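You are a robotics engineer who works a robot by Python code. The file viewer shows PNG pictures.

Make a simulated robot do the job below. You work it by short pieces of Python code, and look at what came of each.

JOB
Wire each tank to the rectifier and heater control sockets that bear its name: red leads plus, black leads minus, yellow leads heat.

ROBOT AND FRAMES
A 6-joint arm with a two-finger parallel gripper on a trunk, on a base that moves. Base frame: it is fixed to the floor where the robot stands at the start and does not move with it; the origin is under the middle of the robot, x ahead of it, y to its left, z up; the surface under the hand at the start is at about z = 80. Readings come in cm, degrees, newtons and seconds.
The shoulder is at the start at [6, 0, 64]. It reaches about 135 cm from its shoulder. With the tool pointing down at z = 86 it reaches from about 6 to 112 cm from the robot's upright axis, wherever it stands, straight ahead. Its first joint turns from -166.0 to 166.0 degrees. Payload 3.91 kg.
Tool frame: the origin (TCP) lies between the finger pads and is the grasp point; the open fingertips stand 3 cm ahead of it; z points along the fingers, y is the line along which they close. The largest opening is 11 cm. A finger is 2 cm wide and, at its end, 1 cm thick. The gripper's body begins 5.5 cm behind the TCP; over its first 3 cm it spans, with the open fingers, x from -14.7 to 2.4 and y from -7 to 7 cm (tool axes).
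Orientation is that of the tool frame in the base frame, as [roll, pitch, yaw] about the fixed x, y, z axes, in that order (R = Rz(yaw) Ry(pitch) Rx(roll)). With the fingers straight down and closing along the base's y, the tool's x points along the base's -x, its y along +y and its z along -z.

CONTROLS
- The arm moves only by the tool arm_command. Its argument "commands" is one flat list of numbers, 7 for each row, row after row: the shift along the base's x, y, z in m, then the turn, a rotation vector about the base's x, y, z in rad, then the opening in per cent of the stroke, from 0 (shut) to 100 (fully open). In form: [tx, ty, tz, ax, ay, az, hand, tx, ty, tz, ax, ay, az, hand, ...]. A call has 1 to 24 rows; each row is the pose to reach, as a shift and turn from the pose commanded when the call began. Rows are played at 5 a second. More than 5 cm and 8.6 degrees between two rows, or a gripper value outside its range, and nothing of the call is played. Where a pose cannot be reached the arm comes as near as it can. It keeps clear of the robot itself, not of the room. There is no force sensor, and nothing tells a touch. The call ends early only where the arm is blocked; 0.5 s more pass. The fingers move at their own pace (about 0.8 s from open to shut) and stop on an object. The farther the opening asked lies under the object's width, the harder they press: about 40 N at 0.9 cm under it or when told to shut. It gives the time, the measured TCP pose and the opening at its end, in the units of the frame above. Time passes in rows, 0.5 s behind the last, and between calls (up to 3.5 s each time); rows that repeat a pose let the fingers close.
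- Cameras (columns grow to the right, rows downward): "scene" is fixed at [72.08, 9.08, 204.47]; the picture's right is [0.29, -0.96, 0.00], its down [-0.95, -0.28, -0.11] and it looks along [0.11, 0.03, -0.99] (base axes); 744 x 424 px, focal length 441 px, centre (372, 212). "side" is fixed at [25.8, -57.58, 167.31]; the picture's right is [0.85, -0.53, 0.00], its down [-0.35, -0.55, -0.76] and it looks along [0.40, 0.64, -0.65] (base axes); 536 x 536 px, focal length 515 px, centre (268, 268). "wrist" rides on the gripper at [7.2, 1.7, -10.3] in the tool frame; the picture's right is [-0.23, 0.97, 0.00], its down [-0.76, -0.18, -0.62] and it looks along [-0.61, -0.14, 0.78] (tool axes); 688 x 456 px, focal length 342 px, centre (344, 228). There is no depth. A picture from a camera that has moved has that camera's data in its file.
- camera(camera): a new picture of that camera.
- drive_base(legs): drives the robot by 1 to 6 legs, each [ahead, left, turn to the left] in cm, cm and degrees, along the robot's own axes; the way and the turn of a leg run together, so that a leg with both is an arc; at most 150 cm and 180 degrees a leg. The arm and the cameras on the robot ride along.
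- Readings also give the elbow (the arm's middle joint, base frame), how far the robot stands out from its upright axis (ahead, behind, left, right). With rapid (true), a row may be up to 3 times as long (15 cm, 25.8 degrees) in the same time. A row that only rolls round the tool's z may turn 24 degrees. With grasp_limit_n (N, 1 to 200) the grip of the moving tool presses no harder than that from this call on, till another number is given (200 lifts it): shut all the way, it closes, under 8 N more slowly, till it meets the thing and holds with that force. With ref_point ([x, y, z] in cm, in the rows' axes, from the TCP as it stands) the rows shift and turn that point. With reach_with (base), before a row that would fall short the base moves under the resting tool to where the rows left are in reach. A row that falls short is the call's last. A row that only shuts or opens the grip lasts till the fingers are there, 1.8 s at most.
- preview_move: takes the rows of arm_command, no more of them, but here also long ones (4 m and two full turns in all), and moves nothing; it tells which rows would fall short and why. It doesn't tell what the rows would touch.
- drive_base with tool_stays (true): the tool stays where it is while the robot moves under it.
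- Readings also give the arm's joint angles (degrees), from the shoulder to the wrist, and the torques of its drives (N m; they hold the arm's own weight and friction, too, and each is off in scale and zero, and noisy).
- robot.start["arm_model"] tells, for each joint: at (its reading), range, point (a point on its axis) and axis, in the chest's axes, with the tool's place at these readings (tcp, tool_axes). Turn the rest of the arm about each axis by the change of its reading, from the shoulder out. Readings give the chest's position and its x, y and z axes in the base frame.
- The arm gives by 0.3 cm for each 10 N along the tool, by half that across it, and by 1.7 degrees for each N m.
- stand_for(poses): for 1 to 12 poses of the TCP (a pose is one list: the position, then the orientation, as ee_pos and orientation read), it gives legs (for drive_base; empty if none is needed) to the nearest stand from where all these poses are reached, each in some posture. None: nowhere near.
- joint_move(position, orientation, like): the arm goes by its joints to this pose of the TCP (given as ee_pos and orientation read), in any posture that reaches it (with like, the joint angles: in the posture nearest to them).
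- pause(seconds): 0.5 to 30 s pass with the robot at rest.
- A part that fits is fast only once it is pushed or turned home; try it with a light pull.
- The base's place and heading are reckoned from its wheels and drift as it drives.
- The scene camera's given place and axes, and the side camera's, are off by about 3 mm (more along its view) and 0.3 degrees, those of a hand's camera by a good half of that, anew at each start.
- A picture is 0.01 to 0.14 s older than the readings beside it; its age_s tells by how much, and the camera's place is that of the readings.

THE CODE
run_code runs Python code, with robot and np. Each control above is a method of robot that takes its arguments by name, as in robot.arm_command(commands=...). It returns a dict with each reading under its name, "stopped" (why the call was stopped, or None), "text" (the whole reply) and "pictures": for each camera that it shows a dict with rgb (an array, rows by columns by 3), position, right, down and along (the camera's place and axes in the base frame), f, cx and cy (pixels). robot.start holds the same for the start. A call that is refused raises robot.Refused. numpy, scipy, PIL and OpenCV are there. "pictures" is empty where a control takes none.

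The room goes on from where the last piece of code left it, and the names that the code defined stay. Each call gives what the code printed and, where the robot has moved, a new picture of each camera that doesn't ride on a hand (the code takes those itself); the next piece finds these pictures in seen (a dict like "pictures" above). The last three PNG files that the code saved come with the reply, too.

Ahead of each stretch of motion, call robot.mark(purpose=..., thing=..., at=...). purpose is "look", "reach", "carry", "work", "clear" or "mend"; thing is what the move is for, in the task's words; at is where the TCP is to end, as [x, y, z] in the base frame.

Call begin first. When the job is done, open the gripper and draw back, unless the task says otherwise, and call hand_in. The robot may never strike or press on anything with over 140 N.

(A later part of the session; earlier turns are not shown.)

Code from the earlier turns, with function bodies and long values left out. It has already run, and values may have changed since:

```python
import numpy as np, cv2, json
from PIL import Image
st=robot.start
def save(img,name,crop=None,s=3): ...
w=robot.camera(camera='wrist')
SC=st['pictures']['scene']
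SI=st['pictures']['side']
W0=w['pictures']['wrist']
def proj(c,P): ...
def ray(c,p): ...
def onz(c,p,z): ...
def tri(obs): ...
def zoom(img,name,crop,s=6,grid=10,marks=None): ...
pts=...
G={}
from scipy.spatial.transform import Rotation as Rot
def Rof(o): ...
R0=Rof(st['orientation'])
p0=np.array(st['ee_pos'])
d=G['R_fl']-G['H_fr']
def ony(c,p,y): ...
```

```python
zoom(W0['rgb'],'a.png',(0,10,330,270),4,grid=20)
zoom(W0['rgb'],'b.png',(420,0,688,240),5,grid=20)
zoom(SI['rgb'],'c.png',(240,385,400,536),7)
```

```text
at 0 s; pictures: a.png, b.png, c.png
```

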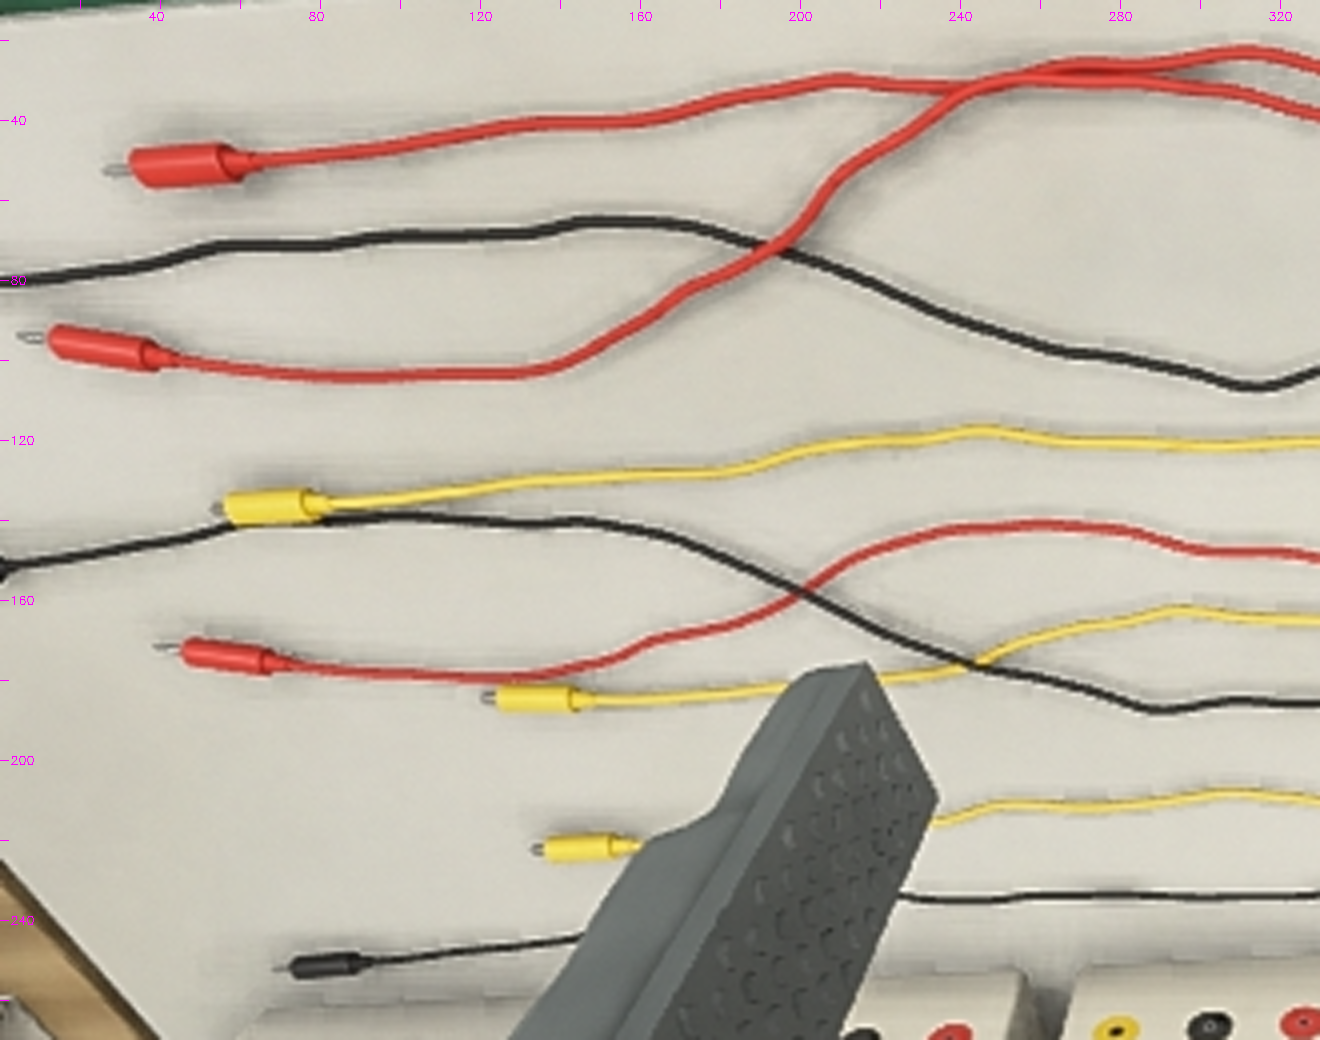

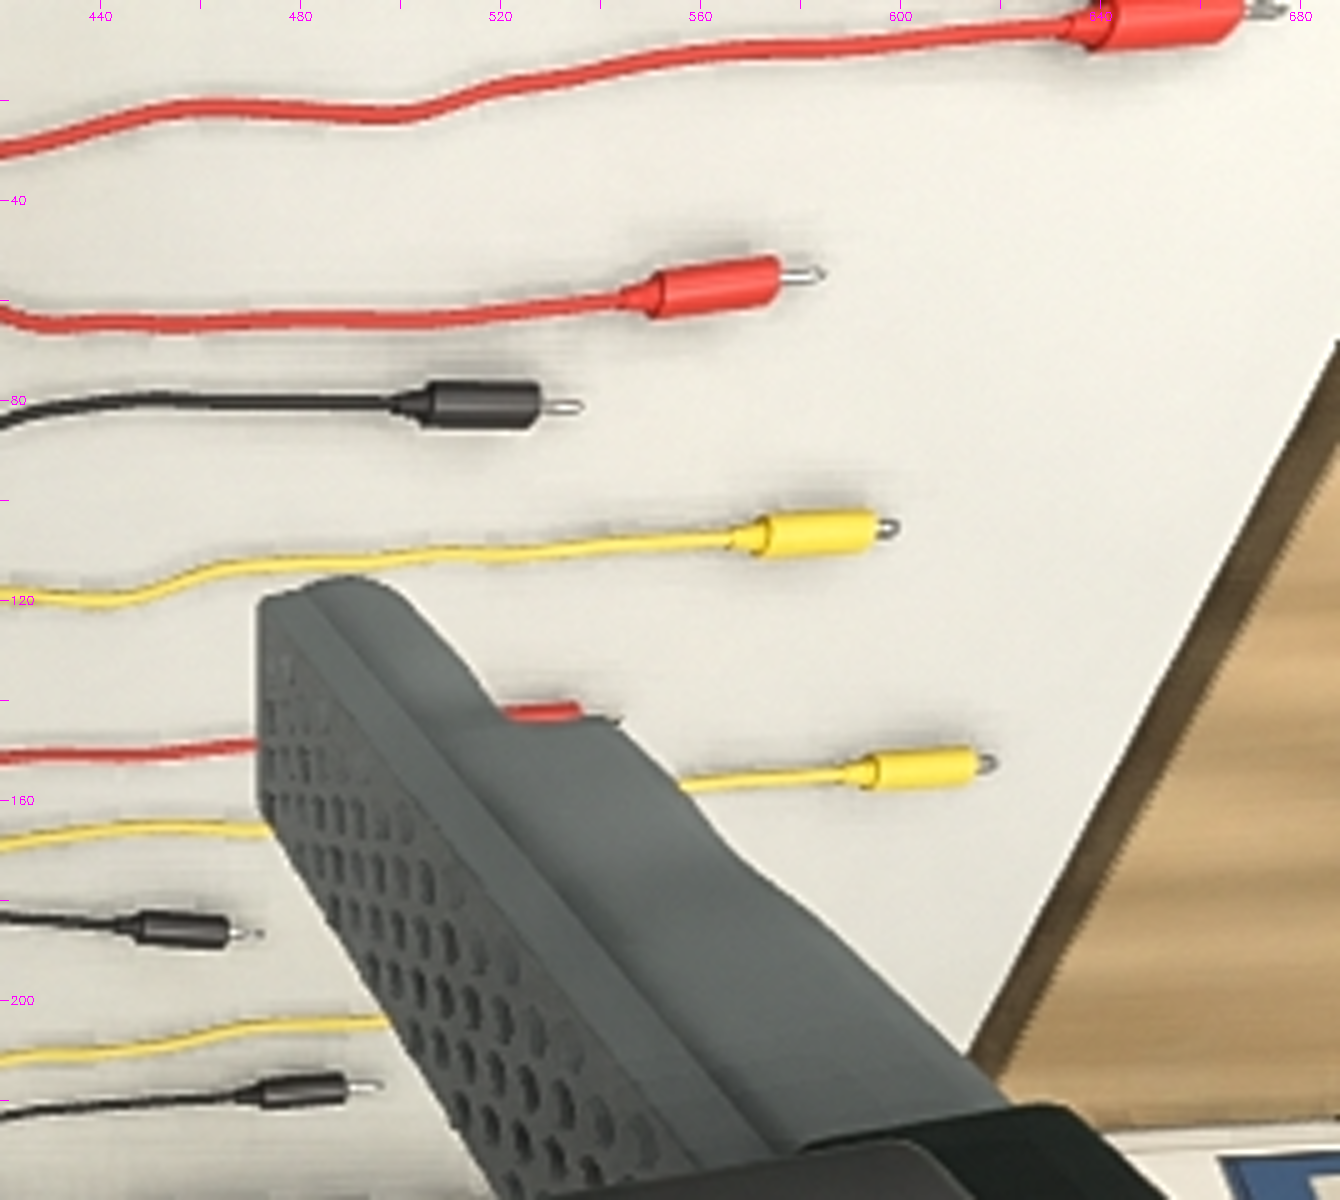

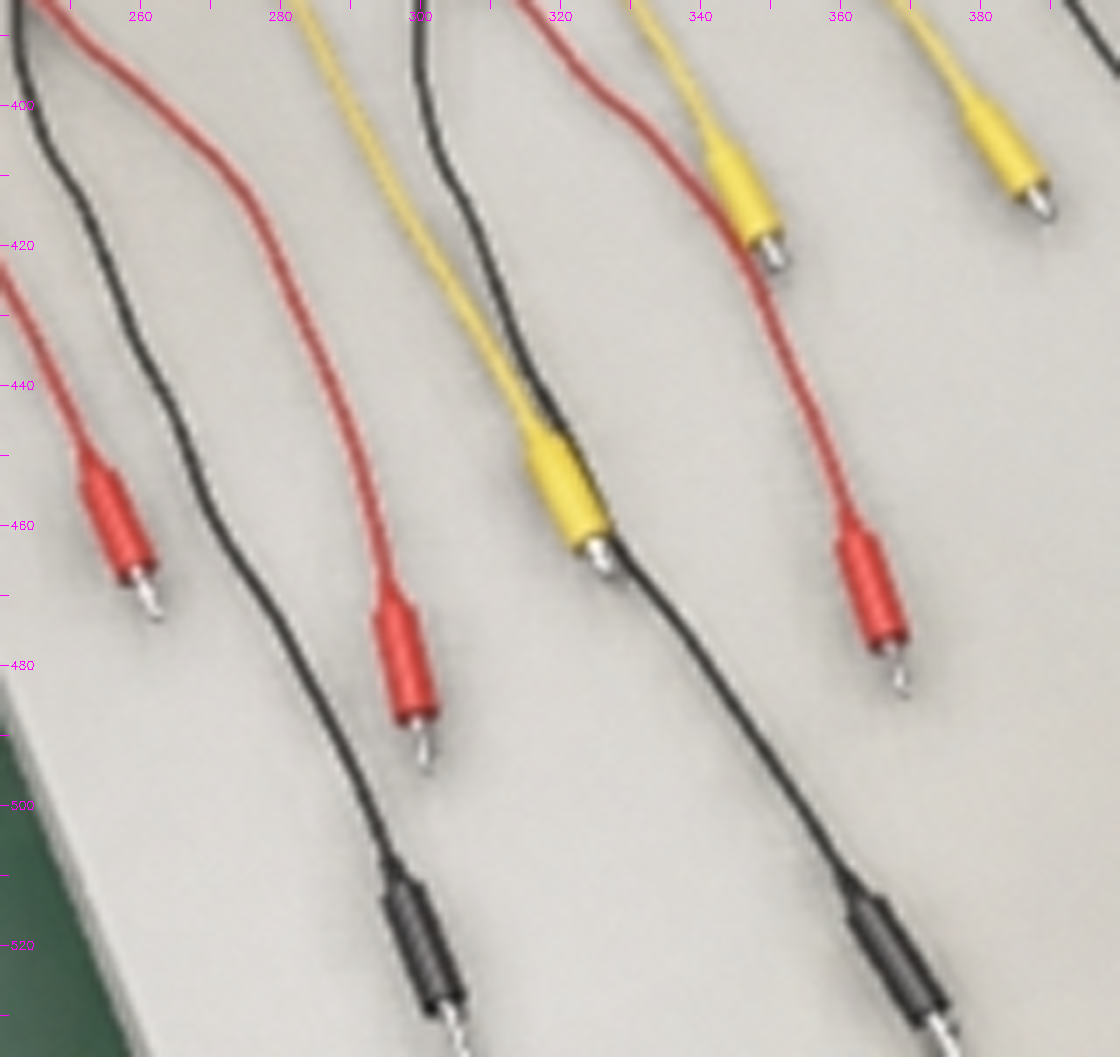

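```python
from scipy.optimize import least_squares, minimize
def alpha(img,col):
    a=img.astype(float);R,Gc,B=a[...,0],a[...,1],a[...,2]
    if col=='r': return np.clip((R-(Gc+B)/2-10)/100,0,1)
    if col=='y': return np.clip(((R+Gc)/2-B-18)/90,0,1)
    return np.clip((175-a.max(-1))/85,0,1)
ang=np.linspace(0,2*np.pi,28,endpoint=False)
def circ(C,a,r):
    e1=np.cross(a,[0,0,1.]);e1/=np.linalg.norm(e1);e2=np.cross(a,e1)
    return C+r*(np.outer(np.cos(ang),e1)+np.outer(np.sin(ang),e2))
def sd_hull(P,X,Y):
    h=cv2.convexHull(P.astype(np.float32),returnPoints=False)[:,0];H=P[h]
    c=H.mean(0);E=np.roll(H,-1,0)-H;L=np.linalg.norm(E,axis=1);k=L>1e-6;H=H[k];E=E[k]/L[k,None]
    N=np.stack([E[:,1],-E[:,0]],1);N*=np.sign(((H-c)*N).sum(1))[:,None]
    return (X[...,None]*N[:,0]+Y[...,None]*N[:,1]-(H*N).sum(1)).max(-1)
def plug_sd(c,C,a,dims,X,Y):
    Lb,r,Lr,r1,r2=dims
    d1=sd_hull(proj(c,np.vstack([circ(C+a*Lb/2,a,r),circ(C-a*Lb/2,a,r)])),X,Y)
    d2=sd_hull(proj(c,np.vstack([circ(C-a*Lb/2,a,r1),circ(C-a*(Lb/2+Lr),a,r2)])),X,Y)
    d3=sd_hull(proj(c,np.vstack([circ(C-a*(Lb/2+Lr),a,.2),circ(C-a*(Lb/2+Lr+1.5),a,.2)])),X,Y)
    return np.minimum(np.minimum(d1,d2),d3)
def adir(yaw,pitch=0):
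    y,p=np.radians(yaw),np.radians(pitch);return np.array([np.cos(y)*np.cos(p),np.sin(y)*np.cos(p),np.sin(p)])
def fit_plug(c,col,C0,yaw0,dims,fitdims=False,blur=0.45,A=None):
    A=alpha(c['rgb'],col) if A is None else A
    C0=np.array(C0,float)
    for it in range(2):
        a=adir(yaw0)
        P=proj(c,np.vstack([circ(C0+a*(dims[0]/2+.6),a,1.15),circ(C0-a*(dims[0]/2+dims[2]),a,1.15)]))
        x0,y0=np.maximum(np.floor(P.min(0)).astype(int),0);x1,y1=np.minimum(np.ceil(P.max(0)).astype(int),A.shape[::-1])
        X,Y=np.meshgrid(np.arange(x0,x1)+.5,np.arange(y0,y1)+.5)
        m=sd_hull(P,X,Y)<0;X=X[m];Y=Y[m];O=A[y0:y1,x0:x1][m]
        def res(q):
            d=list(dims)
            if fitdims: d[0]=q[3];d[1]=q[4]
            s=plug_sd(c,np.array([q[0],q[1],C0[2]]),adir(q[2]),d,X,Y)
            return 1/(1+np.exp(np.clip(s/(blur*(2 if it==0 else 1)),-30,30)))-O
        q0=[C0[0],C0[1],yaw0]+(list(dims[:2]) if fitdims else [])
        r=least_squares(res,q0,x_scale=[1,1,20]+([1,1] if fitdims else []),diff_step=None,loss='soft_l1',f_scale=.3)
        C0=np.array([r.x[0],r.x[1],C0[2]]);yaw0=r.x[2]
    return C0,yaw0,r.x[3:],np.sqrt(np.mean(r.fun**2))
plpx={'1L':('k',(294.5,178),81),'1R':('k',(535.5,281.5),-99),'2L':('y',(244,164),81),'2R':('y',(477.5,277.5),-99),'3L':('k',(300,206.5),70),'3R':('k',(514.5,353),-95),
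'4L':('y',(226.5,188.5),81),'4R':('y',(460.5,299.5),-103),'5L':('r',(260.5,213),85),'5R':('r',(494,327),-113),'6L':('y',(231.5,220),81),'6R':('y',(467.5,337.5),-100),
'7L':('k',(256.5,248.5),76),'7R':('k',(484.5,380.5),-100),'8L':('r',(236,248),83),'8R':('r',(467,361.5),-115),'9L':('r',(201,251),81),'9R':('r',(438.5,369),-100)}
DIM=[3.0,0.68,0.9,0.42,0.26]
fits={}
for k,(col,p,y) in plpx.items():
    C,yw,d,e=fit_plug(SC,col,onz(SC,p,81.8),y,DIM)
    fits[k]={'scene':(C,yw)}
    s=f'{k} sc {C[:2]} {yw:.0f} e{e:.2f}'
    for nm,c in(('side',SI),('wrist',W0)):
        px=proj(c,C)
        if nm=='wrist' and k in('2L','3R','5L','7R','9L'): continue
        C2,yw2,d,e=fit_plug(c,col,C,yw,DIM,fitdims=True)
        fits[k][nm]=(C2,yw2); s+=f' | {nm} {C2[:2]} {yw2:.0f} {d} e{e:.2f}'
    print(s)
```

```text
1L sc [88.11 36.22] 83 e0.24 | side [88.29 36.2 ] 83 [2.85 0.52] e0.12 | wrist [87.09 36.33] 83 [2.62 0.56] e0.15
1R sc [ 79.49 -35.21] -97 e0.20 | side [ 79.2  -35.84] -97 [2.72 0.62] e0.15 | wrist [ 78.45 -33.82] -97 [2.82 0.56] e0.15
2L sc [87.86 51.18] 81 e0.13 | side [88.22 51.46] 80 [2.5  0.55] e0.06
2R sc [ 75.93 -19.58] -100 e0.15 | side [ 75.83 -20.05] -100 [2.39 0.57] e0.04 | wrist [ 75.09 -18.68] -99 [2.68 0.59] e0.11
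3L sc [80.61 32.34] 72 e0.25 | side [80.75 32.33] 73 [2.67 0.51] e0.13 | wrist [79.79 32.6 ] 72 [2.63 0.56] e0.15
3R sc [ 59.14 -34.76] -96 e0.23 | side [ 58.87 -35.45] -96 [2.64 0.56] e0.16
4L sc [79.83 53.74] 81 e0.13 | side [80.14 54.13] 81 [2.26 0.56] e0.08 | wrist [79.12 53.67] 81 [2.64 0.6 ] e0.05
4R sc [ 68.8  -16.97] -106 e0.09 | side [ 68.69 -17.42] -106 [2.3  0.66] e0.10 | wrist [ 68.11 -16.09] -106 [2.62 0.61] e0.14
5L sc [75.75 42.31] 83 e0.13 | side [75.97 42.52] 81 [2.44 0.58] e0.06
5R sc [ 64.52 -27.48] -112 e0.13 | side [ 64.32 -28.03] -113 [2.43 0.6 ] e0.04 | wrist [ 63.86 -26.48] -112 [2.69 0.57] e0.04
6L sc [71.65 49.36] 80 e0.14 | side [71.86 49.71] 80 [2.25 0.55] e0.06 | wrist [71.06 49.36] 80 [2.64 0.6 ] e0.05
6R sc [ 59.61 -21.46] -99 e0.10 | side [ 59.45 -21.85] -100 [2.42 0.63] e0.04 | wrist [ 59.05 -20.52] -100 [2.64 0.61] e0.04
7L sc [66.11 40.24] 76 e0.25 | side [66.23 40.42] 76 [2.59 0.52] e0.12 | wrist [65.61 40.44] 76 [2.55 0.58] e0.13
7R sc [ 50.07 -28.77] -103 e0.23 | side [ 49.78 -29.38] -103 [2.63 0.55] e0.15
8L sc [64.54 45.68] 84 e0.14 | side [64.66 45.94] 84 [2.49 0.56] e0.06 | wrist [64.07 45.8 ] 84 [2.62 0.6 ] e0.04
8R sc [ 53.55 -22.93] -113 e0.15 | side [ 53.36 -23.38] -113 [2.47 0.59] e0.04 | wrist [ 53.1  -21.98] -113 [2.61 0.58] e0.04
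9L sc [60.87 54.85] 81 e0.15 | side [61.02 55.23] 80 [2.48 0.54] e0.07
9R sc [ 49.41 -16.02] -100 e0.13 | side [ 49.24 -16.46] -99 [2.44 0.59] e0.04 | wrist [ 49.07 -15.28] -99 [2.58 0.58] e0.04
at 0 s; pictures: none, as the robot has not moved
```

```python
DIM=[2.6,0.59,0.9,0.42,0.26]
HEAD=-9.05
def fit_ring(c,col,px,P0,rad=1.0,head=None,blur=.45,fitr=True):
    n=adir(HEAD if head is None else head)
    o,d=ray(c,px);C=o+d*((P0-o)@n)/(d@n)
    A=alpha(c['rgb'],col);v=np.cross([0,0,1.],n)
    for it in range(2):
        P=proj(c,circ(C,n,rad*1.35));Pi=proj(c,circ(C,n,rad*.55))
        x0,y0=np.maximum(np.floor(P.min(0)).astype(int),0);x1,y1=np.minimum(np.ceil(P.max(0)).astype(int),A.shape[::-1])
        X,Y=np.meshgrid(np.arange(x0,x1)+.5,np.arange(y0,y1)+.5)
        m=(sd_hull(P,X,Y)<0)&(sd_hull(Pi,X,Y)>0);X=X[m];Y=Y[m];O=A[y0:y1,x0:x1][m]
        def res(q):
            s=sd_hull(proj(c,circ(C+v*q[0]+np.array([0,0,q[1]]),n,q[2] if fitr else rad)),X,Y)
            return 1/(1+np.exp(np.clip(s/blur,-30,30)))-O
        r=least_squares(res,[0.01,0.01,rad],loss='soft_l1',f_scale=.3)
        C=C+v*r.x[0]+np.array([0,0,r.x[1]])
    return proj(c,C),C,r.x[2],np.sqrt(np.mean(r.fun**2))
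zb=lambda x,y:(255+x/6,130+y/6); zc=lambda x,y:(360+x/6,260+y/6)
sk_side={'R_CL+':zb(98,342),'R_CL-':zb(128,378),'R_NI+':zb(170,430),'R_NI-':zb(202,468),'R_CO+':zb(246,526),'R_CO-':zb(280,569),
'T_CL+':zb(371,681),'T_CL-':zb(414,738),'T_CLh':zb(460,795),'T_CO+':zb(552,911),'T_CO-':zb(607,977),'T_COh':zb(663,1047),
'T_NI+':zc(143,405),'T_NI-':zc(209,488),'T_NIh':zc(277,574),'H_COh':zc(451,793),'H_CLh':zc(585,961),'H_NIh':zc(732,1144)}
sk_w={'H_NIh':(69,278),'H_CLh':(103.5,276),'T_NI+':(237,270),'T_COh':(279,267.5),'T_CO-':(302,266.5),'T_CO+':(325.5,265.5),'T_CLh':(368.5,263)}
scol=lambda k:{'+':'r','-':'k','h':'y'}[k[-1]]
OBS=[]  # (camname, key, px, sigma)
for k,p in sk_side.items():
    px,C,r,e=fit_ring(SI,scol(k),p,G['R_fr']);print(k,px,px-p,C,round(r,2),round(e,2));OBS.append(('side',k,px,.35))
for k,p in sk_w.items():
    px,C,r,e=fit_ring(W0,scol(k),p,G['R_fr']);print('w',k,px,px-p,C,round(r,2),round(e,2));OBS.append(('w0',k,px if k!='T_CLh' else np.array(p),.35 if k!='T_CLh' else .8))
for k,(col,p,y) in plpx.items():
    for nm,cn,c in(('scene','scene',SC),('side','side',SI),('wrist','w0',W0)):
        if nm in fits[k]:
            C,yw,_,e=fit_plug(c,col,*fits[k][nm],DIM); fits[k][nm]=(C,yw); OBS.append((cn,k,proj(c,C),.35))
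for k,(a,b) in pts.items():
    if k[0] in 'RHTr' : OBS+= [('side','c'+k,np.array(a),.7),('scene','c'+k,np.array(b),.7)]
def adj(c,q):
    # q: shift (cam axes, cm), rot (cam axes, deg)
    M=np.stack([c['right'],c['down'],c['along']],1);U,_,Vt=np.linalg.svd(M);M=U@Vt
    M2=M@Rot.from_rotvec(np.radians(q[3:6])).as_matrix()
    d=dict(c);d['position']=c['position']+M@q[:3];d['right'],d['down'],d['along']=M2.T;return d
CAMS={'scene':SC,'side':SI,'w0':W0}
def bundle(verbose=True):
    keys=sorted({o[1] for o in OBS});ix={k:i for i,k in enumerate(keys)}
    X0=[]
    for k in keys:
        ob=[(CAMS[o[0]],o[2]) for o in OBS if o[1]==k]
        if len(ob)>1: X0.append(tri(ob)[0])
        else:
            o,d=ray(*ob[0]);n=adir(HEAD);X0.append(o+d*((G['R_fr']-o)@n)/(d@n))
    X0=np.array(X0)
    def unpack(x): return x[:18].reshape(3,6),x[18:22],x[22:].reshape(-1,3)
    def res(x):
        q,g,X=unpack(x);cs={n:adj(c,q[0] if n=='scene' else q[1] if n=='side' else q[2]) for n,c in CAMS.items()}
        r=[(proj(cs[o[0]],X[ix[o[1]]])-o[2])/o[3] for o in OBS]
        r+=[q[0]/[.2,.2,.4,.2,.2,.2],q[1]/[.2,.2,.4,.2,.2,.2],q[2]/[.11,.11,.2,.13,.13,.13]]
        n=adir(g[0])
        for k in keys:
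            if k in plpx: r.append([(X[ix[k],2]-g[3])/.04])
            if k in sk_side: r.append([(X[ix[k]]@n-g[1])/.08,(X[ix[k],2]-g[2])/.06])
        return np.concatenate(r)
    r=least_squares(res,np.r_[np.zeros(18),HEAD,87,86,81.7,X0.ravel()],loss='soft_l1',f_scale=2)
    q,g,X=unpack(r.x);cov=np.linalg.inv(r.jac.T@r.jac)
    if verbose: print(q,g,np.sqrt(np.diag(cov))[18:22],'rms',np.sqrt(np.mean(r.fun**2)))
    return q,g,dict(zip(keys,X))
Q,g,XP=bundle()
n=adir(g[0]);v=np.cross([0,0,1.],n)
for k,X in XP.items(): print(k,X,'uv',np.array([X@n-g[1],X@v]))
```

```text
R_CL+ [271.49 186.7 ] [ 0.16 -0.3 ] [96.76 53.31 85.99] 0.83 0.09
R_CL- [276.3  192.85] [-0.03 -0.15] [96.2  49.82 85.91] 0.9 0.14
R_NI+ [283.43 201.66] [ 0.1  -0.01] [95.41 44.84 85.9 ] 0.74 0.1
R_NI- [288.54 208.18] [-0.13  0.18] [94.86 41.42 85.83] 0.88 0.12
R_CO+ [296.03 217.76] [0.03 0.09] [94.09 36.59 85.72] 0.83 0.11
R_CO- [301.6  224.59] [-0.07 -0.25] [93.54 33.15 85.74] 0.89 0.15
T_CL+ [316.71 243.41] [-0.13 -0.09] [92.15 24.37 85.68] 0.84 0.1
T_CL- [324.05 252.79] [ 0.05 -0.21] [91.51 20.37 85.59] 0.9 0.14
T_CLh [332.01 262.73] [0.34 0.23] [90.85 16.24 85.56] 0.91 0.09
T_CO+ [347.15 281.7 ] [ 0.15 -0.13] [89.67  8.85 85.49] 0.9 0.1
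T_CO- [356.14 292.95] [-0.02  0.11] [89.02  4.74 85.46] 0.89 0.14
T_COh [365.57 304.7 ] [0.07 0.2 ] [88.37  0.64 85.44] 0.98 0.07
T_NI+ [383.88 327.66] [0.04 0.16] [87.18 -6.79 85.36] 0.97 0.09
T_NI- [394.77 341.39] [-0.06  0.05] [ 86.53 -10.91  85.3 ] 0.95 0.14
T_NIh [406.25 355.73] [0.09 0.06] [ 85.87 -15.02  85.27] 1.02 0.08
H_COh [435.43 392.32] [0.27 0.15] [ 84.35 -24.54  85.17] 1.0 0.06
H_CLh [457.65 420.18] [0.15 0.01] [ 83.32 -31.02  85.11] 1.05 0.05
H_NIh [482.12 450.82] [0.12 0.16] [ 82.29 -37.49  85.05] 1.07 0.04
w H_NIh [ 69.64 278.33] [0.64 0.33] [ 82.22 -37.93  84.09] 1.1 0.06
w H_CLh [104.37 276.59] [0.87 0.59] [ 83.27 -31.37  84.1 ] 1.11 0.05
w T_NI+ [237.3  270.14] [0.3  0.14] [87.17 -6.84 84.2 ] 1.09 0.05
w T_COh [279.08 268.06] [0.08 0.56] [88.37  0.67 84.22] 1.14 0.04
w T_CO- [302.48 266.94] [0.48 0.44] [89.04  4.84 84.24] 1.03 0.17
w T_CO+ [325.88 265.82] [0.38 0.32] [89.7   8.99 84.25] 1.09 0.05
w T_CLh [368.52 262.95] [ 0.02 -0.05] [90.89 16.48 84.08] 1.04 0.18
[[-0.02 -0.06 -0.12  0.   -0.04  0.06]
 [-0.05  0.23  0.34 -0.14 -0.08 -0.08]
 [ 0.    0.04 -0.11 -0.2  -0.03 -0.03]] [-9.2  86.97 84.74 80.81] [0.11 0.22 0.25 0.26] rms 0.29778438315839484
1L [88.26 36.67 80.8 ] uv [-5.71 50.31]
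1R [ 79.45 -35.64  80.77] uv [ -2.84 -22.48]
2L [88.1  51.85 80.81] uv [-8.3  65.27]
2R [ 75.91 -19.81  80.83] uv [-8.87 -7.42]
3L [80.73 32.81 80.8 ] uv [-12.53  45.3 ]
3R [ 58.95 -35.29  80.8 ] uv [-23.14 -25.41]
4L [80.   54.44 80.81] uv [-16.71  66.53]
4R [ 68.74 -17.17  80.82] uv [-16.37  -5.95]
5L [75.86 42.9  80.81] uv [-18.95  54.48]
5R [ 64.38 -27.83  80.82] uv [-18.97 -17.18]
6L [71.73 50.   80.81] uv [-24.16  60.83]
6R [ 59.44 -21.67  80.83] uv [-24.83 -11.88]
7L [66.14 40.82 80.81] uv [-28.21  50.87]
7R [ 49.79 -29.19  80.8 ] uv [-33.16 -20.85]
8L [64.55 46.34 80.81] uv [-30.66  56.06]
8R [ 53.34 -23.17  80.82] uv [-30.61 -14.34]
9L [60.83 55.56 80.81] uv [-35.81  64.58]
9R [ 49.2  -16.24  80.82] uv [-35.81  -8.16]
H_CLh [ 83.09 -31.    84.74] uv [  0.01 -17.31]
H_COh [ 84.13 -24.52  84.74] uv [ -0.   -10.75]
H_NIh [ 82.04 -37.48  84.75] uv [  0.01 -23.88]
R_CL+ [96.88 54.09 84.75] uv [ 0.01 68.89]
R_CL- [96.29 50.5  84.75] uv [ 0.   65.25]
R_CO+ [94.09 37.02 84.74] uv [-0.01 51.6 ]
R_CO- [93.54 33.58 84.74] uv [-0.   48.11]
R_NI+ [95.48 45.49 84.75] uv [ 0.01 60.18]
R_NI- [94.91 41.98 84.75] uv [ 0.   56.62]
T_CL+ [92.12 24.73 84.75] uv [ 0.01 39.15]
T_CL- [91.44 20.65 84.74] uv [-0.01 35.01]
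T_CLh [90.76 16.47 84.74] uv [-0.02 30.77]
T_CO+ [89.56  9.02 84.75] uv [-0.   23.23]
T_CO- [88.9   4.9  84.75] uv [ 0.   19.05]
T_COh [88.23  0.76 84.75] uv [-0.   14.86]
T_NI+ [87.02 -6.7  84.75] uv [0.  7.3]
T_NI- [ 86.34 -10.85  84.74] uv [-0.   3.1]
T_NIh [ 85.68 -14.97  84.74] uv [-0.   -1.07]
cH_bl [ 98.31 -22.83  92.91] uv [13.72 -6.81]
cH_fl [ 84.86 -20.9   92.92] uv [ 0.14 -7.06]
cH_fr [ 81.58 -41.2   92.8 ] uv [  0.15 -27.62]
cR_bl [114.71  53.88  95.94] uv [17.65 71.53]
cR_br [110.36  27.63  96.05] uv [17.55 44.93]
cR_fl [97.34 56.71 95.96] uv [ 0.05 71.55]
cR_fr [93.19 30.43 96.01] uv [ 0.15 44.94]
cR_frb [93.1  30.45 80.59] uv [ 0.07 44.95]
cT1_bl [110.93  24.78  95.68] uv [18.57 42.21]
cT1_fl [95.19 27.29 95.94] uv [ 2.63 42.17]
cT1_fr [92.96 13.06 95.5 ] uv [ 2.71 27.76]
cT3_br [103.6  -20.97  95.52] uv [18.65 -4.13]
cT3_fl [90.02 -4.2  95.77] uv [ 2.56 10.25]
cT3_fr [ 87.89 -18.41  95.55] uv [ 2.73 -4.11]
cT3box_fr [ 85.43 -17.4   90.76] uv [ 0.14 -3.51]
crod1 [88.8  -7.05 97.45] uv [1.82 7.24]
crod2 [ 88.06 -11.12  97.46] uv [1.73 3.1 ]
crod3 [ 87.55 -15.24  97.35] uv [ 1.89 -1.04]
at 0 s; pictures: none, as the robot has not moved
```

```python
SCa=adj(SC,Q[0]);SIa=adj(SI,Q[1]);W0a=adj(W0,Q[2])
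def intool(c,R,p):
    d=dict(c);d['position']=R.T@(c['position']-p)
    for k in('right','down','along'): d[k]=R.T@c[k]
    return d
Wt=intool(W0,R0,p0);print({k:Wt[k] for k in('position','right','down','along')})
def onax(c,p,ax,val):
    o,d=ray(c,p);return o+d*(val-o[ax])/d[ax]
for nm,p in [('edge L',(88.5,308)),('edge R',(607,229)),('far L',(30,394.5)),('far R',(679,311))]:
    print(nm,onax(Wt,p,0,2.4),onax(Wt,p,2,-5.5))
for nm,p,y in [('tipL near',(216.3,175.7),-5.5),('tipL far',(234.5,209.5),-5.5),('tipR near',(471.5,120),5.5),('tipR far',(471.5,160),5.5)]:
    print(nm,onax(Wt,p,1,y),onax(Wt,p,2,3))
SIt=intool(SIa,R0,p0);SCt=intool(SCa,R0,p0)
for nm,p,x in [('teal end top-front',(177.5,147.5),2.4),('teal end low',(177.5,159),2.4),('rail low',(179,171),2.4),('teal end far',(200.5,142),-2.4),('teal far low',(200.5,153.5),-2.4),('rail far',(202,164),-2.4),('far end',(150,124),2.4),('carrier',(188,179),1),('carrier',(201,176),-1),('tip',(190.5,211.5),1),('tip',(202.7,210),-1)]:
    print(nm,onax(SIt,p,0,x))
zoom(W0['rgb'],'a.png',(0,100,688,456),2,grid=20,marks=[proj(Wt,[x,y,3]) for x in(-1,1) for y in(-6.5,-5.5,5.5,6.5)])
# cables in table frame, rectified
def rect(c,z,u0=-42,u1=5,v0=-35,v1=78,s=12):
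    U,V=np.meshgrid(u1-np.arange((u1-u0)*s)/s,v1-np.arange((v1-v0)*s)/s,indexing='ij')
    P=(U[...,None]+D0)*nn+V[...,None]*vv+np.array([0,0,z]);px=proj(c,P)-.5
    a=cv2.remap(c['rgb'],px[...,0].astype('f4'),px[...,1].astype('f4'),cv2.INTER_CUBIC)
    for u in range(u1//5*5,u0,-5): y=int((u1-u)*s);cv2.line(a,(0,y),(8,y),(255,0,255),1);cv2.putText(a,str(u),(10,y+4),0,.4,(255,0,255),1)
    for v_ in range(v1//10*10,v0,-10): x=int((v1-v_)*s);cv2.line(a,(x,0),(x,8),(255,0,255),1);cv2.putText(a,str(v_),(x-8,20),0,.4,(255,0,255),1)
    return a
HEAD=g[0];D0=g[1];nn=adir(HEAD);vv=np.cross([0,0,1.],nn)
Image.fromarray(np.vstack([rect(SCa,80.5),rect(SIa,80.5)])).save('b.png')
```

```text
{'position': array([  7.32,   1.6 , -10.17]), 'right': array([-0.22,  0.97,  0.  ]), 'down': array([-0.76, -0.18, -0.62]), 'along': array([-0.61, -0.14,  0.78])}
edge L [ 2.4  -5.64 -5.12] [ 2.77 -5.09 -5.5 ]
edge R [ 2.4   5.43 -5.27] [ 2.63  5.26 -5.5 ]
far L [ 2.4  -5.54 -7.13] [-0.25 -9.38 -5.5 ]
far R [ 2.4   5.36 -7.11] [-0.19  7.34 -5.5 ]
tipL near [ 1.25 -5.5   2.87] [ 1.19 -5.57  3.  ]
tipL far [-0.62 -5.5   2.9 ] [-0.68 -5.56  3.  ]
tipR near [1.01 5.5  3.5 ] [1.24 5.36 3.  ]
tipR far [-0.83  5.5   3.48] [-0.54  5.36  3.  ]
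teal end top-front [  2.4   -6.51 -10.22]
teal end low [ 2.4  -5.87 -7.86]
rail low [ 2.4  -5.86 -5.62]
teal end far [-2.4  -4.86 -9.18]
teal far low [-2.4  -4.42 -6.84]
rail far [-2.4  -4.64 -4.93]
far end [ 2.4   5.35 -9.48]
carrier [ 1.   -5.93 -3.68]
carrier [-1.   -6.95 -4.16]
tip [ 1.   -5.35  3.33]
tip [-1.   -6.25  3.2 ]
at 0 s; pictures: a.png, b.png
```

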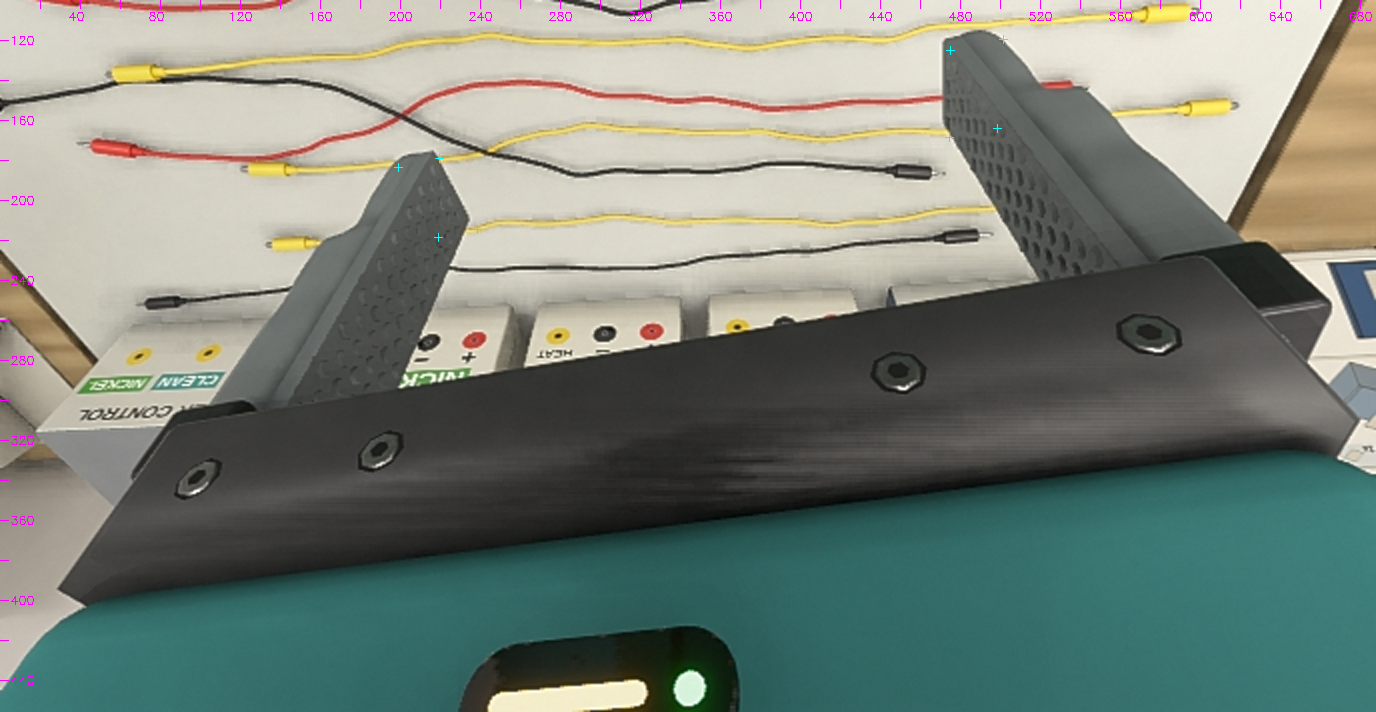

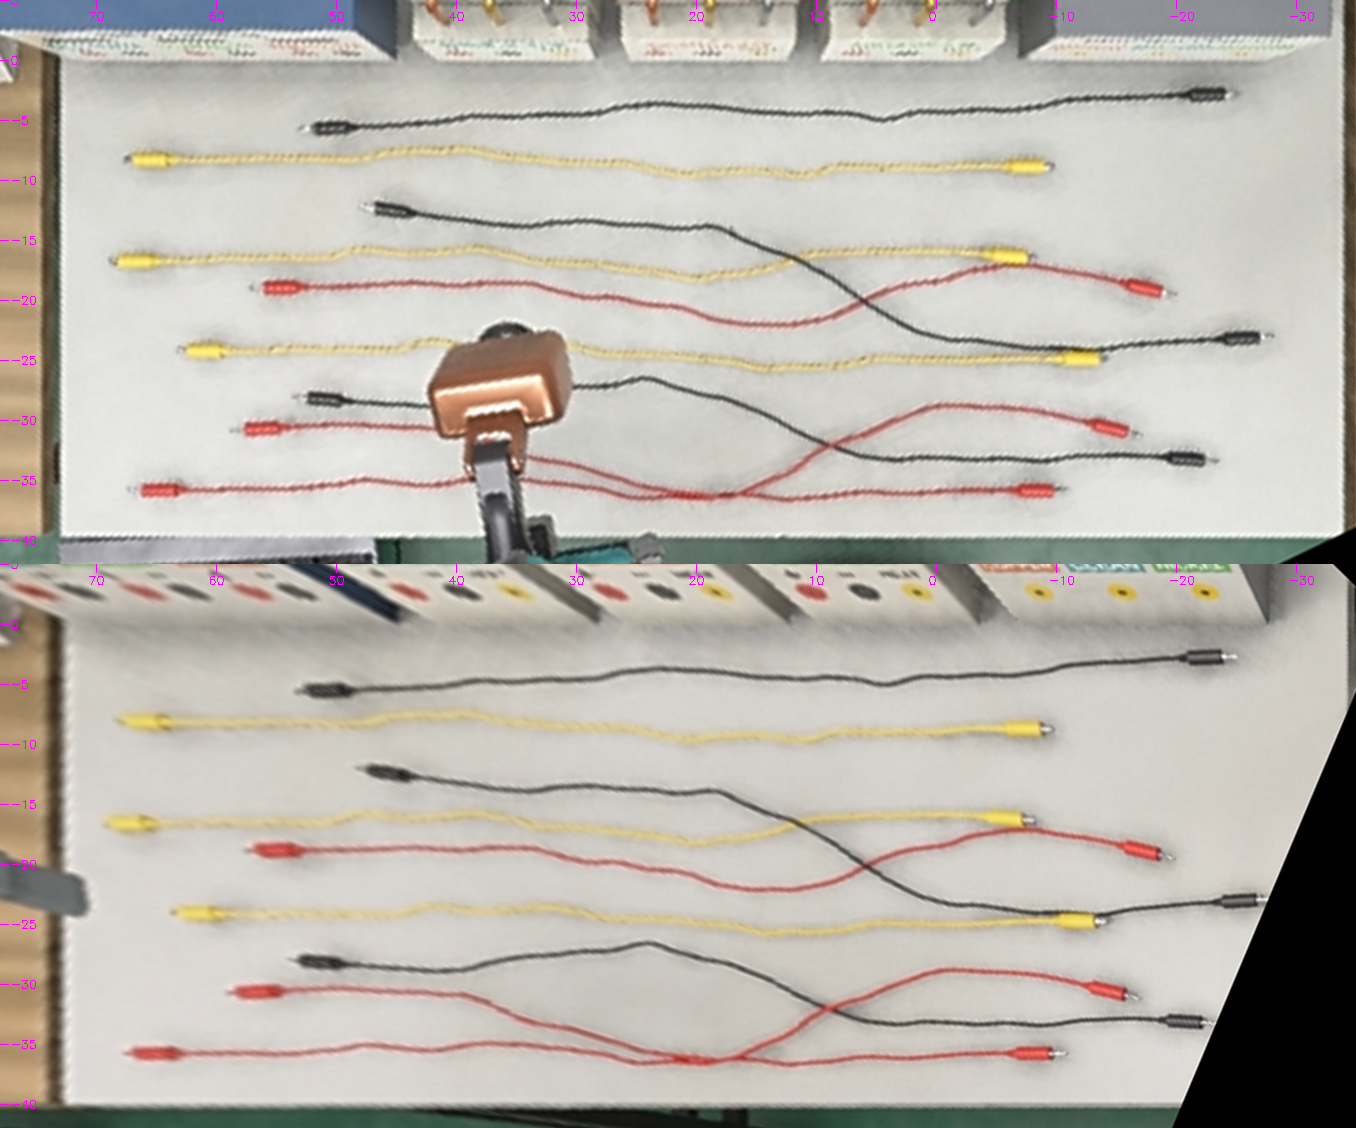

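```python
from scipy.interpolate import PchipInterpolator, BSpline
ZT=80.2; RP=0.59; TH=40.
AM=st['arm_model'];CH=np.array(st['chest position']);CA=np.array(st['chest axes']).T
JI=[0,1,3,4,5,6]
def fk(q):
    R=np.eye(3);t=np.zeros(3);P=[]
    for i,j in enumerate(JI):
        p=np.array(AM['point'][j]);a=np.array(AM['axis'][j]);a=a/np.linalg.norm(a)
        P.append(CH+CA@(R@p+t))
        Rj=Rot.from_rotvec(a*np.radians(q[i]-AM['at'][j])).as_matrix()
        t=R@(p-Rj@p)+t;R=R@Rj
    return CH+CA@(R@np.array(AM['tcp'])+t),CA@R@np.array(AM['tool_axes']).T,P
def ik(p,R,q0):
    def res(q):
        a,b,_=fk(q);return np.r_[a-p,30*Rot.from_matrix(b@R.T).as_rotvec()]
    r=least_squares(res,q0,method='lm');return r.x
def W(u,v,h): return (u+D0)*nn+v*vv+np.array([0,0,ZT+h])
def UV(P): P=np.asarray(P);return np.stack([P@nn-D0,P@vv,P[...,2]-ZT],-1)
def Rh(psi,th=TH,phi=0):
    a=adir(psi);t=np.radians(th);Z=np.array([0,0,1.])
    z=a*np.sin(t)-Z*np.cos(t);x=-a*np.cos(t)-Z*np.sin(t)
    return Rot.from_rotvec(a*np.radians(phi)).as_matrix()@np.stack([x,np.cross(z,x),z],1)
tr=np.radians(TH);UPt=np.array([-np.sin(tr),0,-np.cos(tr)]);At=np.array([-np.cos(tr),0,np.sin(tr)])
Kt=np.array([1,0,3.])+0.5*UPt     # grip point in the tool frame
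# state s = [u,v,h of grip point, psi, theta, phi, opening %]
def pose(s):
    R=Rh(s[3],s[4],s[5]);return W(*s[:3])-R@Kt,R
CMD={'p':p0.copy(),'R':Rh(0,0,0),'s':None}
CMD['s']=np.r_[UV(p0+CMD['R']@Kt),0,0,0,100]
def path(ctrl,vmax=4.6,wmax=8.0,ramp=2.5,endv=None):
    C=np.array(ctrl,float);k=min(3,len(C)-1);nk=len(C)-k
    sp=BSpline(np.r_[[0]*k,np.linspace(0,1,nk+1),[1]*k],C,k)
    t=np.linspace(0,1,300);S=sp(t);PR=[pose(s) for s in S]
    dp=np.array([np.linalg.norm(PR[i+1][0]-PR[i][0]) for i in range(299)])
    dr=np.array([np.degrees(np.linalg.norm(Rot.from_matrix(PR[i+1][1]@PR[i][1].T).as_rotvec())) for i in range(299)])
    L=np.r_[0,np.cumsum(np.maximum(np.maximum(dp/vmax,dr/wmax),1e-6))]
    for N in range(1,200):
        i=np.arange(N)+.5;w_=np.minimum(1,np.minimum(i/ramp*1.3,(N-i)/(endv or ramp)))
        if w_.sum()>=L[-1]: break
    return np.clip(sp(np.interp(np.cumsum(w_)/w_.sum()*L[-1],L,t)),[-1e3]*6+[0],[1e3]*6+[100])
BOX=[(0,18,44.9,71.6,16),(0,2.7,28,42.2,10.7),(2.5,19,27.7,42.3,15.8),(1.2,11,30,40,17.8),(0,2.7,12,26,10.7),(2.5,19,11.8,26.3,15.8),(1.2,11,14.2,24,17.8),(0,2.7,-3.7,10.1,10.7),(2.5,19,-4.2,10.3,15.8),(1.2,11,-1.7,8,17.8),(0,14,-27.7,-7,12.8)]
def boxpts(xs,ys,zs): return np.array([[x,y,z] for x in xs for y in ys for z in zs])
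def handpts(op):
    h=op*.055;ls=np.linspace
    return {'finger':np.vstack([boxpts([-1,1],[-h-1,-h,h,h+1],[3,2,1]),boxpts([-1,1],[-h-1.5,h+1.5],[0.5,-2,-4,-5.5])]),
     'body':boxpts(ls(-2.4,2.4,3),ls(-5.55,5.55,5),ls(-5.3,-10.3,4)),
     'copper':np.array([[x,y,z] for x,z in[(-11.5,-5.5),(-13.1,-6.1),(-14.8,-6.8),(-13.7,-9.6),(-12.6,-12.3),(-10.2,-11.6),(-10.9,-8.6),(-8.2,-12.8),(-6,-12.8)] for y in ls(-3.9,3.9,5)]),
     'cam':boxpts([6.5,8.9],[0.2,3.2],[-9.8,-12]),
     'wrist':np.array([[r*np.cos(a),r*np.sin(a),z] for a in ang[::2] for r,z in[(4,-11),(4.2,-14),(5.5,-17.5),(6.5,-20.5)]])}
def clear(s):
    p,R=pose(s);out={}
    for k,P in handpts(s[6]).items():
        U=UV(p+P@R.T);d=1e3
        for b in BOX:
            e=np.stack([np.maximum(b[0]-U[:,0],U[:,0]-b[1]),np.maximum(b[2]-U[:,1],U[:,1]-b[3]),U[:,2]-b[4]],1)
            d=min(d,(np.linalg.norm(np.maximum(e,0),axis=1)+np.minimum(e.max(1),0)).min())
        out[k]=(d,U[:,2].min())
    return out
QN=np.array([AM['at'][j] for j in JI])
def check(S,q=None,show=True):
    q=QN.copy() if q is None else q;qs=[q];m={}
    for s in S:
        q=ik(*pose(s),q);qs.append(q)
        for k,v_ in clear(s).items(): m[k]=np.minimum(m.get(k,v_),v_)
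    qs=np.array(qs)
    if show: print(len(S),'rows; q',qs[-1].round(0),'min',qs.min(0).round(0),'max',qs.max(0).round(0),'step',np.abs(np.diff(qs,axis=0)).max(0).round(0),'\n  clear(box,table)',{k:tuple(np.round(v_,2).tolist()) for k,v_ in m.items()})
    return qs[-1]
def rows(S):
    out=[]
    for s in S:
        p,R=pose(s);out+=list((p-CMD['p'])/100)+list(Rot.from_matrix(R@CMD['R'].T).as_rotvec())+[float(s[6])]
    return [float(x) for x in out]
print(CMD['s'])
q=check(path([CMD['s'],[-20,0,22,-45,25,0,80],[-6.3,-21,12,-97,40,0,78],[-6.3,-21.8,.62,-97,40,0,78]]))
cur=np.array([-6.3,-21.8,.62,-97,40,0,78])
for nm,s in [('T_NI',[-2,3,4.5,HEAD,40,0,12]),('H',[-2,-23.9,4.5,HEAD,40,0,12]),('T_CO',[-2,19,4.5,HEAD,40,0,12]),('R',[-2,68.9,4.5,HEAD,40,0,12]),('2L',[-8.3,64.6,.6,81,40,0,22]),('9L',[-35.8,64,.6,81,40,0,22]),('1L',[-6,49.6,.6,81,40,4,22]),('R',[-2,48,4.5,HEAD,40,0,12]),('9R',[-35.8,-7.5,.6,-99,40,0,22]),('8R',[-30,-14,.6,-113,40,0,22])]:
    S=path([cur,s]);q=check(S,q,False);print(nm,end=' ');check([s],q);cur=np.array(s)
S=path([CMD['s'],[-20,0,22,-45,25,0,80]])
print(robot.preview_move(commands=rows(S)))
```

```text
[-35.85  28.89  34.56   0.     0.     0.   100.  ]
18 rows; q [ 16.  19.  97. -44.  65. 101.] min [-22.  -7.  83. -44.  65.  22.] max [ 16.  19. 100.  -0. 100. 101.] step [4. 4. 3. 4. 4. 7.] 
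  clear(box,table) {'finger': (0.52, 0.12), 'body': (0.86, 5.58), 'copper': (2.92, 14.67), 'cam': (3.58, 4.85), 'wrist': (2.65, 8.92)}
T_NI 1 rows; q [  7.   8. 107.  -3.  25.   4.] min [  7.   8. 107.  -3.  25.   4.] max [  7.   8. 107.  -3.  25.   4.] step [0. 0. 0. 0. 0. 0.] 
  clear(box,table) {'finger': (0.47, 4.0), 'body': (5.08, 9.46), 'copper': (0.75, 18.55), 'cam': (14.44, 8.73), 'wrist': (8.37, 12.8)}
H 1 rows; q [ 30.  13. 101.  27.  31. -40.] min [ 30.  13. 101.  27.  31. -40.] max [ 30.  13. 101.  27.  31. -40.] step [0. 0. 0. 0. 0. 0.] 
  clear(box,table) {'finger': (0.47, 4.0), 'body': (4.73, 9.46), 'copper': (5.75, 18.55), 'cam': (14.44, 8.73), 'wrist': (8.82, 12.8)}
T_CO 1 rows; q [ -6.  11. 104. -21.  28.  31.] min [ -6.  11. 104. -21.  28.  31.] max [ -6.  11. 104. -21.  28.  31.] step [0. 0. 0. 0. 0. 0.] 
  clear(box,table) {'finger': (0.47, 4.0), 'body': (5.08, 9.46), 'copper': (0.75, 18.55), 'cam': (14.44, 8.73), 'wrist': (8.37, 12.8)}
R 1 rows; q [-37.  37.  64. -35.  54.  61.] min [-37.  37.  64. -35.  54.  61.] max [-37.  37.  64. -35.  54.  61.] step [0. 0. 0. 0. 0. 0.] 
  clear(box,table) {'finger': (0.47, 4.0), 'body': (4.73, 9.46), 'copper': (2.55, 18.55), 'cam': (14.44, 8.73), 'wrist': (7.43, 12.8)}
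2L 1 rows; q [-25.  31.  78.  41.  54. -76.] min [-25.  31.  78.  41.  54. -76.] max [-25.  31.  78.  41.  54. -76.] step [0. 0. 0. 0. 0. 0.] 
  clear(box,table) {'finger': (5.57, 0.1), 'body': (2.72, 5.56), 'copper': (4.41, 14.65), 'cam': (8.44, 4.83), 'wrist': (2.63, 8.9)}
9L 1 rows; q [-38.  11. 107.  45.  39. -73.] min [-38.  11. 107.  45.  39. -73.] max [-38.  11. 107.  45.  39. -73.] step [0. 0. 0. 0. 0. 0.] 
  clear(box,table) {'finger': (33.07, 0.1), 'body': (30.22, 5.56), 'copper': (31.89, 14.65), 'cam': (35.94, 4.83), 'wrist': (29.46, 8.9)}
1L 1 rows; q [-15.  27.  84.  44.  61. -84.] min [-15.  27.  84.  44.  61. -84.] max [-15.  27.  84.  44.  61. -84.] step [0. 0. 0. 0. 0. 0.] 
  clear(box,table) {'finger': (2.77, -0.05), 'body': (-0.2, 5.16), 'copper': (1.04, 14.34), 'cam': (5.63, 4.83), 'wrist': (-0.38, 8.88)}
R 1 rows; q [-27.  22.  87. -35.  42.  57.] min [-27.  22.  87. -35.  42.  57.] max [-27.  22.  87. -35.  42.  57.] step [0. 0. 0. 0. 0. 0.] 
  clear(box,table) {'finger': (0.47, 4.0), 'body': (4.73, 9.46), 'copper': (2.55, 18.55), 'cam': (14.44, 8.73), 'wrist': (7.43, 12.8)}
9R 1 rows; q [  2.  -8. 129. -42.  71. 116.] min [  2.  -8. 129. -42.  71. 116.] max [  2.  -8. 129. -42.  71. 116.] step [0. 0. 0. 0. 0. 0.] 
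  clear(box,table) {'finger': (33.09, 0.1), 'body': (30.26, 5.56), 'copper': (31.94, 14.65), 'cam': (32.64, 4.83), 'wrist': (30.36, 8.9)}
8R 1 rows; q [ 10.   1. 120. -41.  74. 120.] min [ 10.   1. 120. -41.  74. 120.] max [ 10.   1. 120. -41.  74. 120.] step [0. 0. 0. 0. 0. 0.] 
  clear(box,table) {'finger': (26.07, 0.1), 'body': (22.34, 5.56), 'copper': (25.37, 14.65), 'cam': (23.15, 4.83), 'wrist': (21.36, 8.9)}
{'stopped': None, 'text': 'every row is in reach', 'every row is in reach': '', 'pictures': {}}
at 0 s; pictures: scene, side
```

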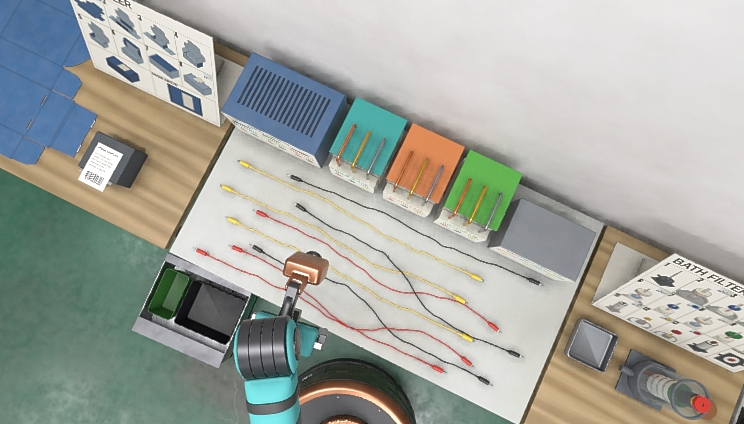

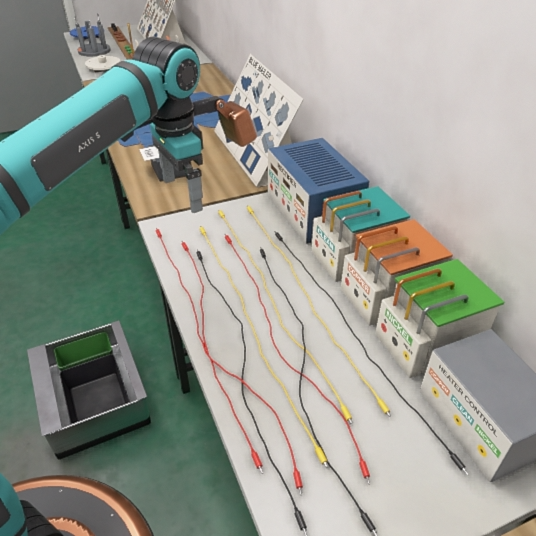

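```python
TH=44.
tr=np.radians(TH);UPt=np.array([-np.sin(tr),0,-np.cos(tr)]);At=np.array([-np.cos(tr),0,np.sin(tr)])
Kt=np.array([1,0,3.])+0.5*UPt
CMD['s']=np.r_[UV(p0+CMD['R']@Kt),0,0,0,100]
def bright(a,gm=.6): return (255*(a/255.)**gm).astype('u1')
a=zoom(bright(W0['rgb']),None,(180,160,250,240),10);b=zoom(bright(W0['rgb']),None,(455,100,525,180),10)
Image.fromarray(np.hstack([a,b])).save('a.png')
a=zoom(bright(W0['rgb'],.5),None,(20,280,220,410),5);b=zoom(bright(W0['rgb'],.5),None,(420,210,688,340),5)
Image.fromarray(np.vstack([np.pad(a,((0,0),(0,340),(0,0))),b])).save('b.png')
w2=robot.camera(camera='wrist');print({k:v for k,v in w2['pictures']['wrist'].items() if k!='rgb'})
print(w2['text'])
```

```text
{'position': array([ 48.46,  21.97, 127.56]), 'right': array([ 0.23,  0.97, -0.  ]), 'down': array([ 0.76, -0.18,  0.62]), 'along': array([ 0.61, -0.14, -0.78]), 'f': 341.6, 'cx': 344.0, 'cy': 228.0, 'age_s': 0.045}
taken
at 0 s; pictures: a.png, b.png
```

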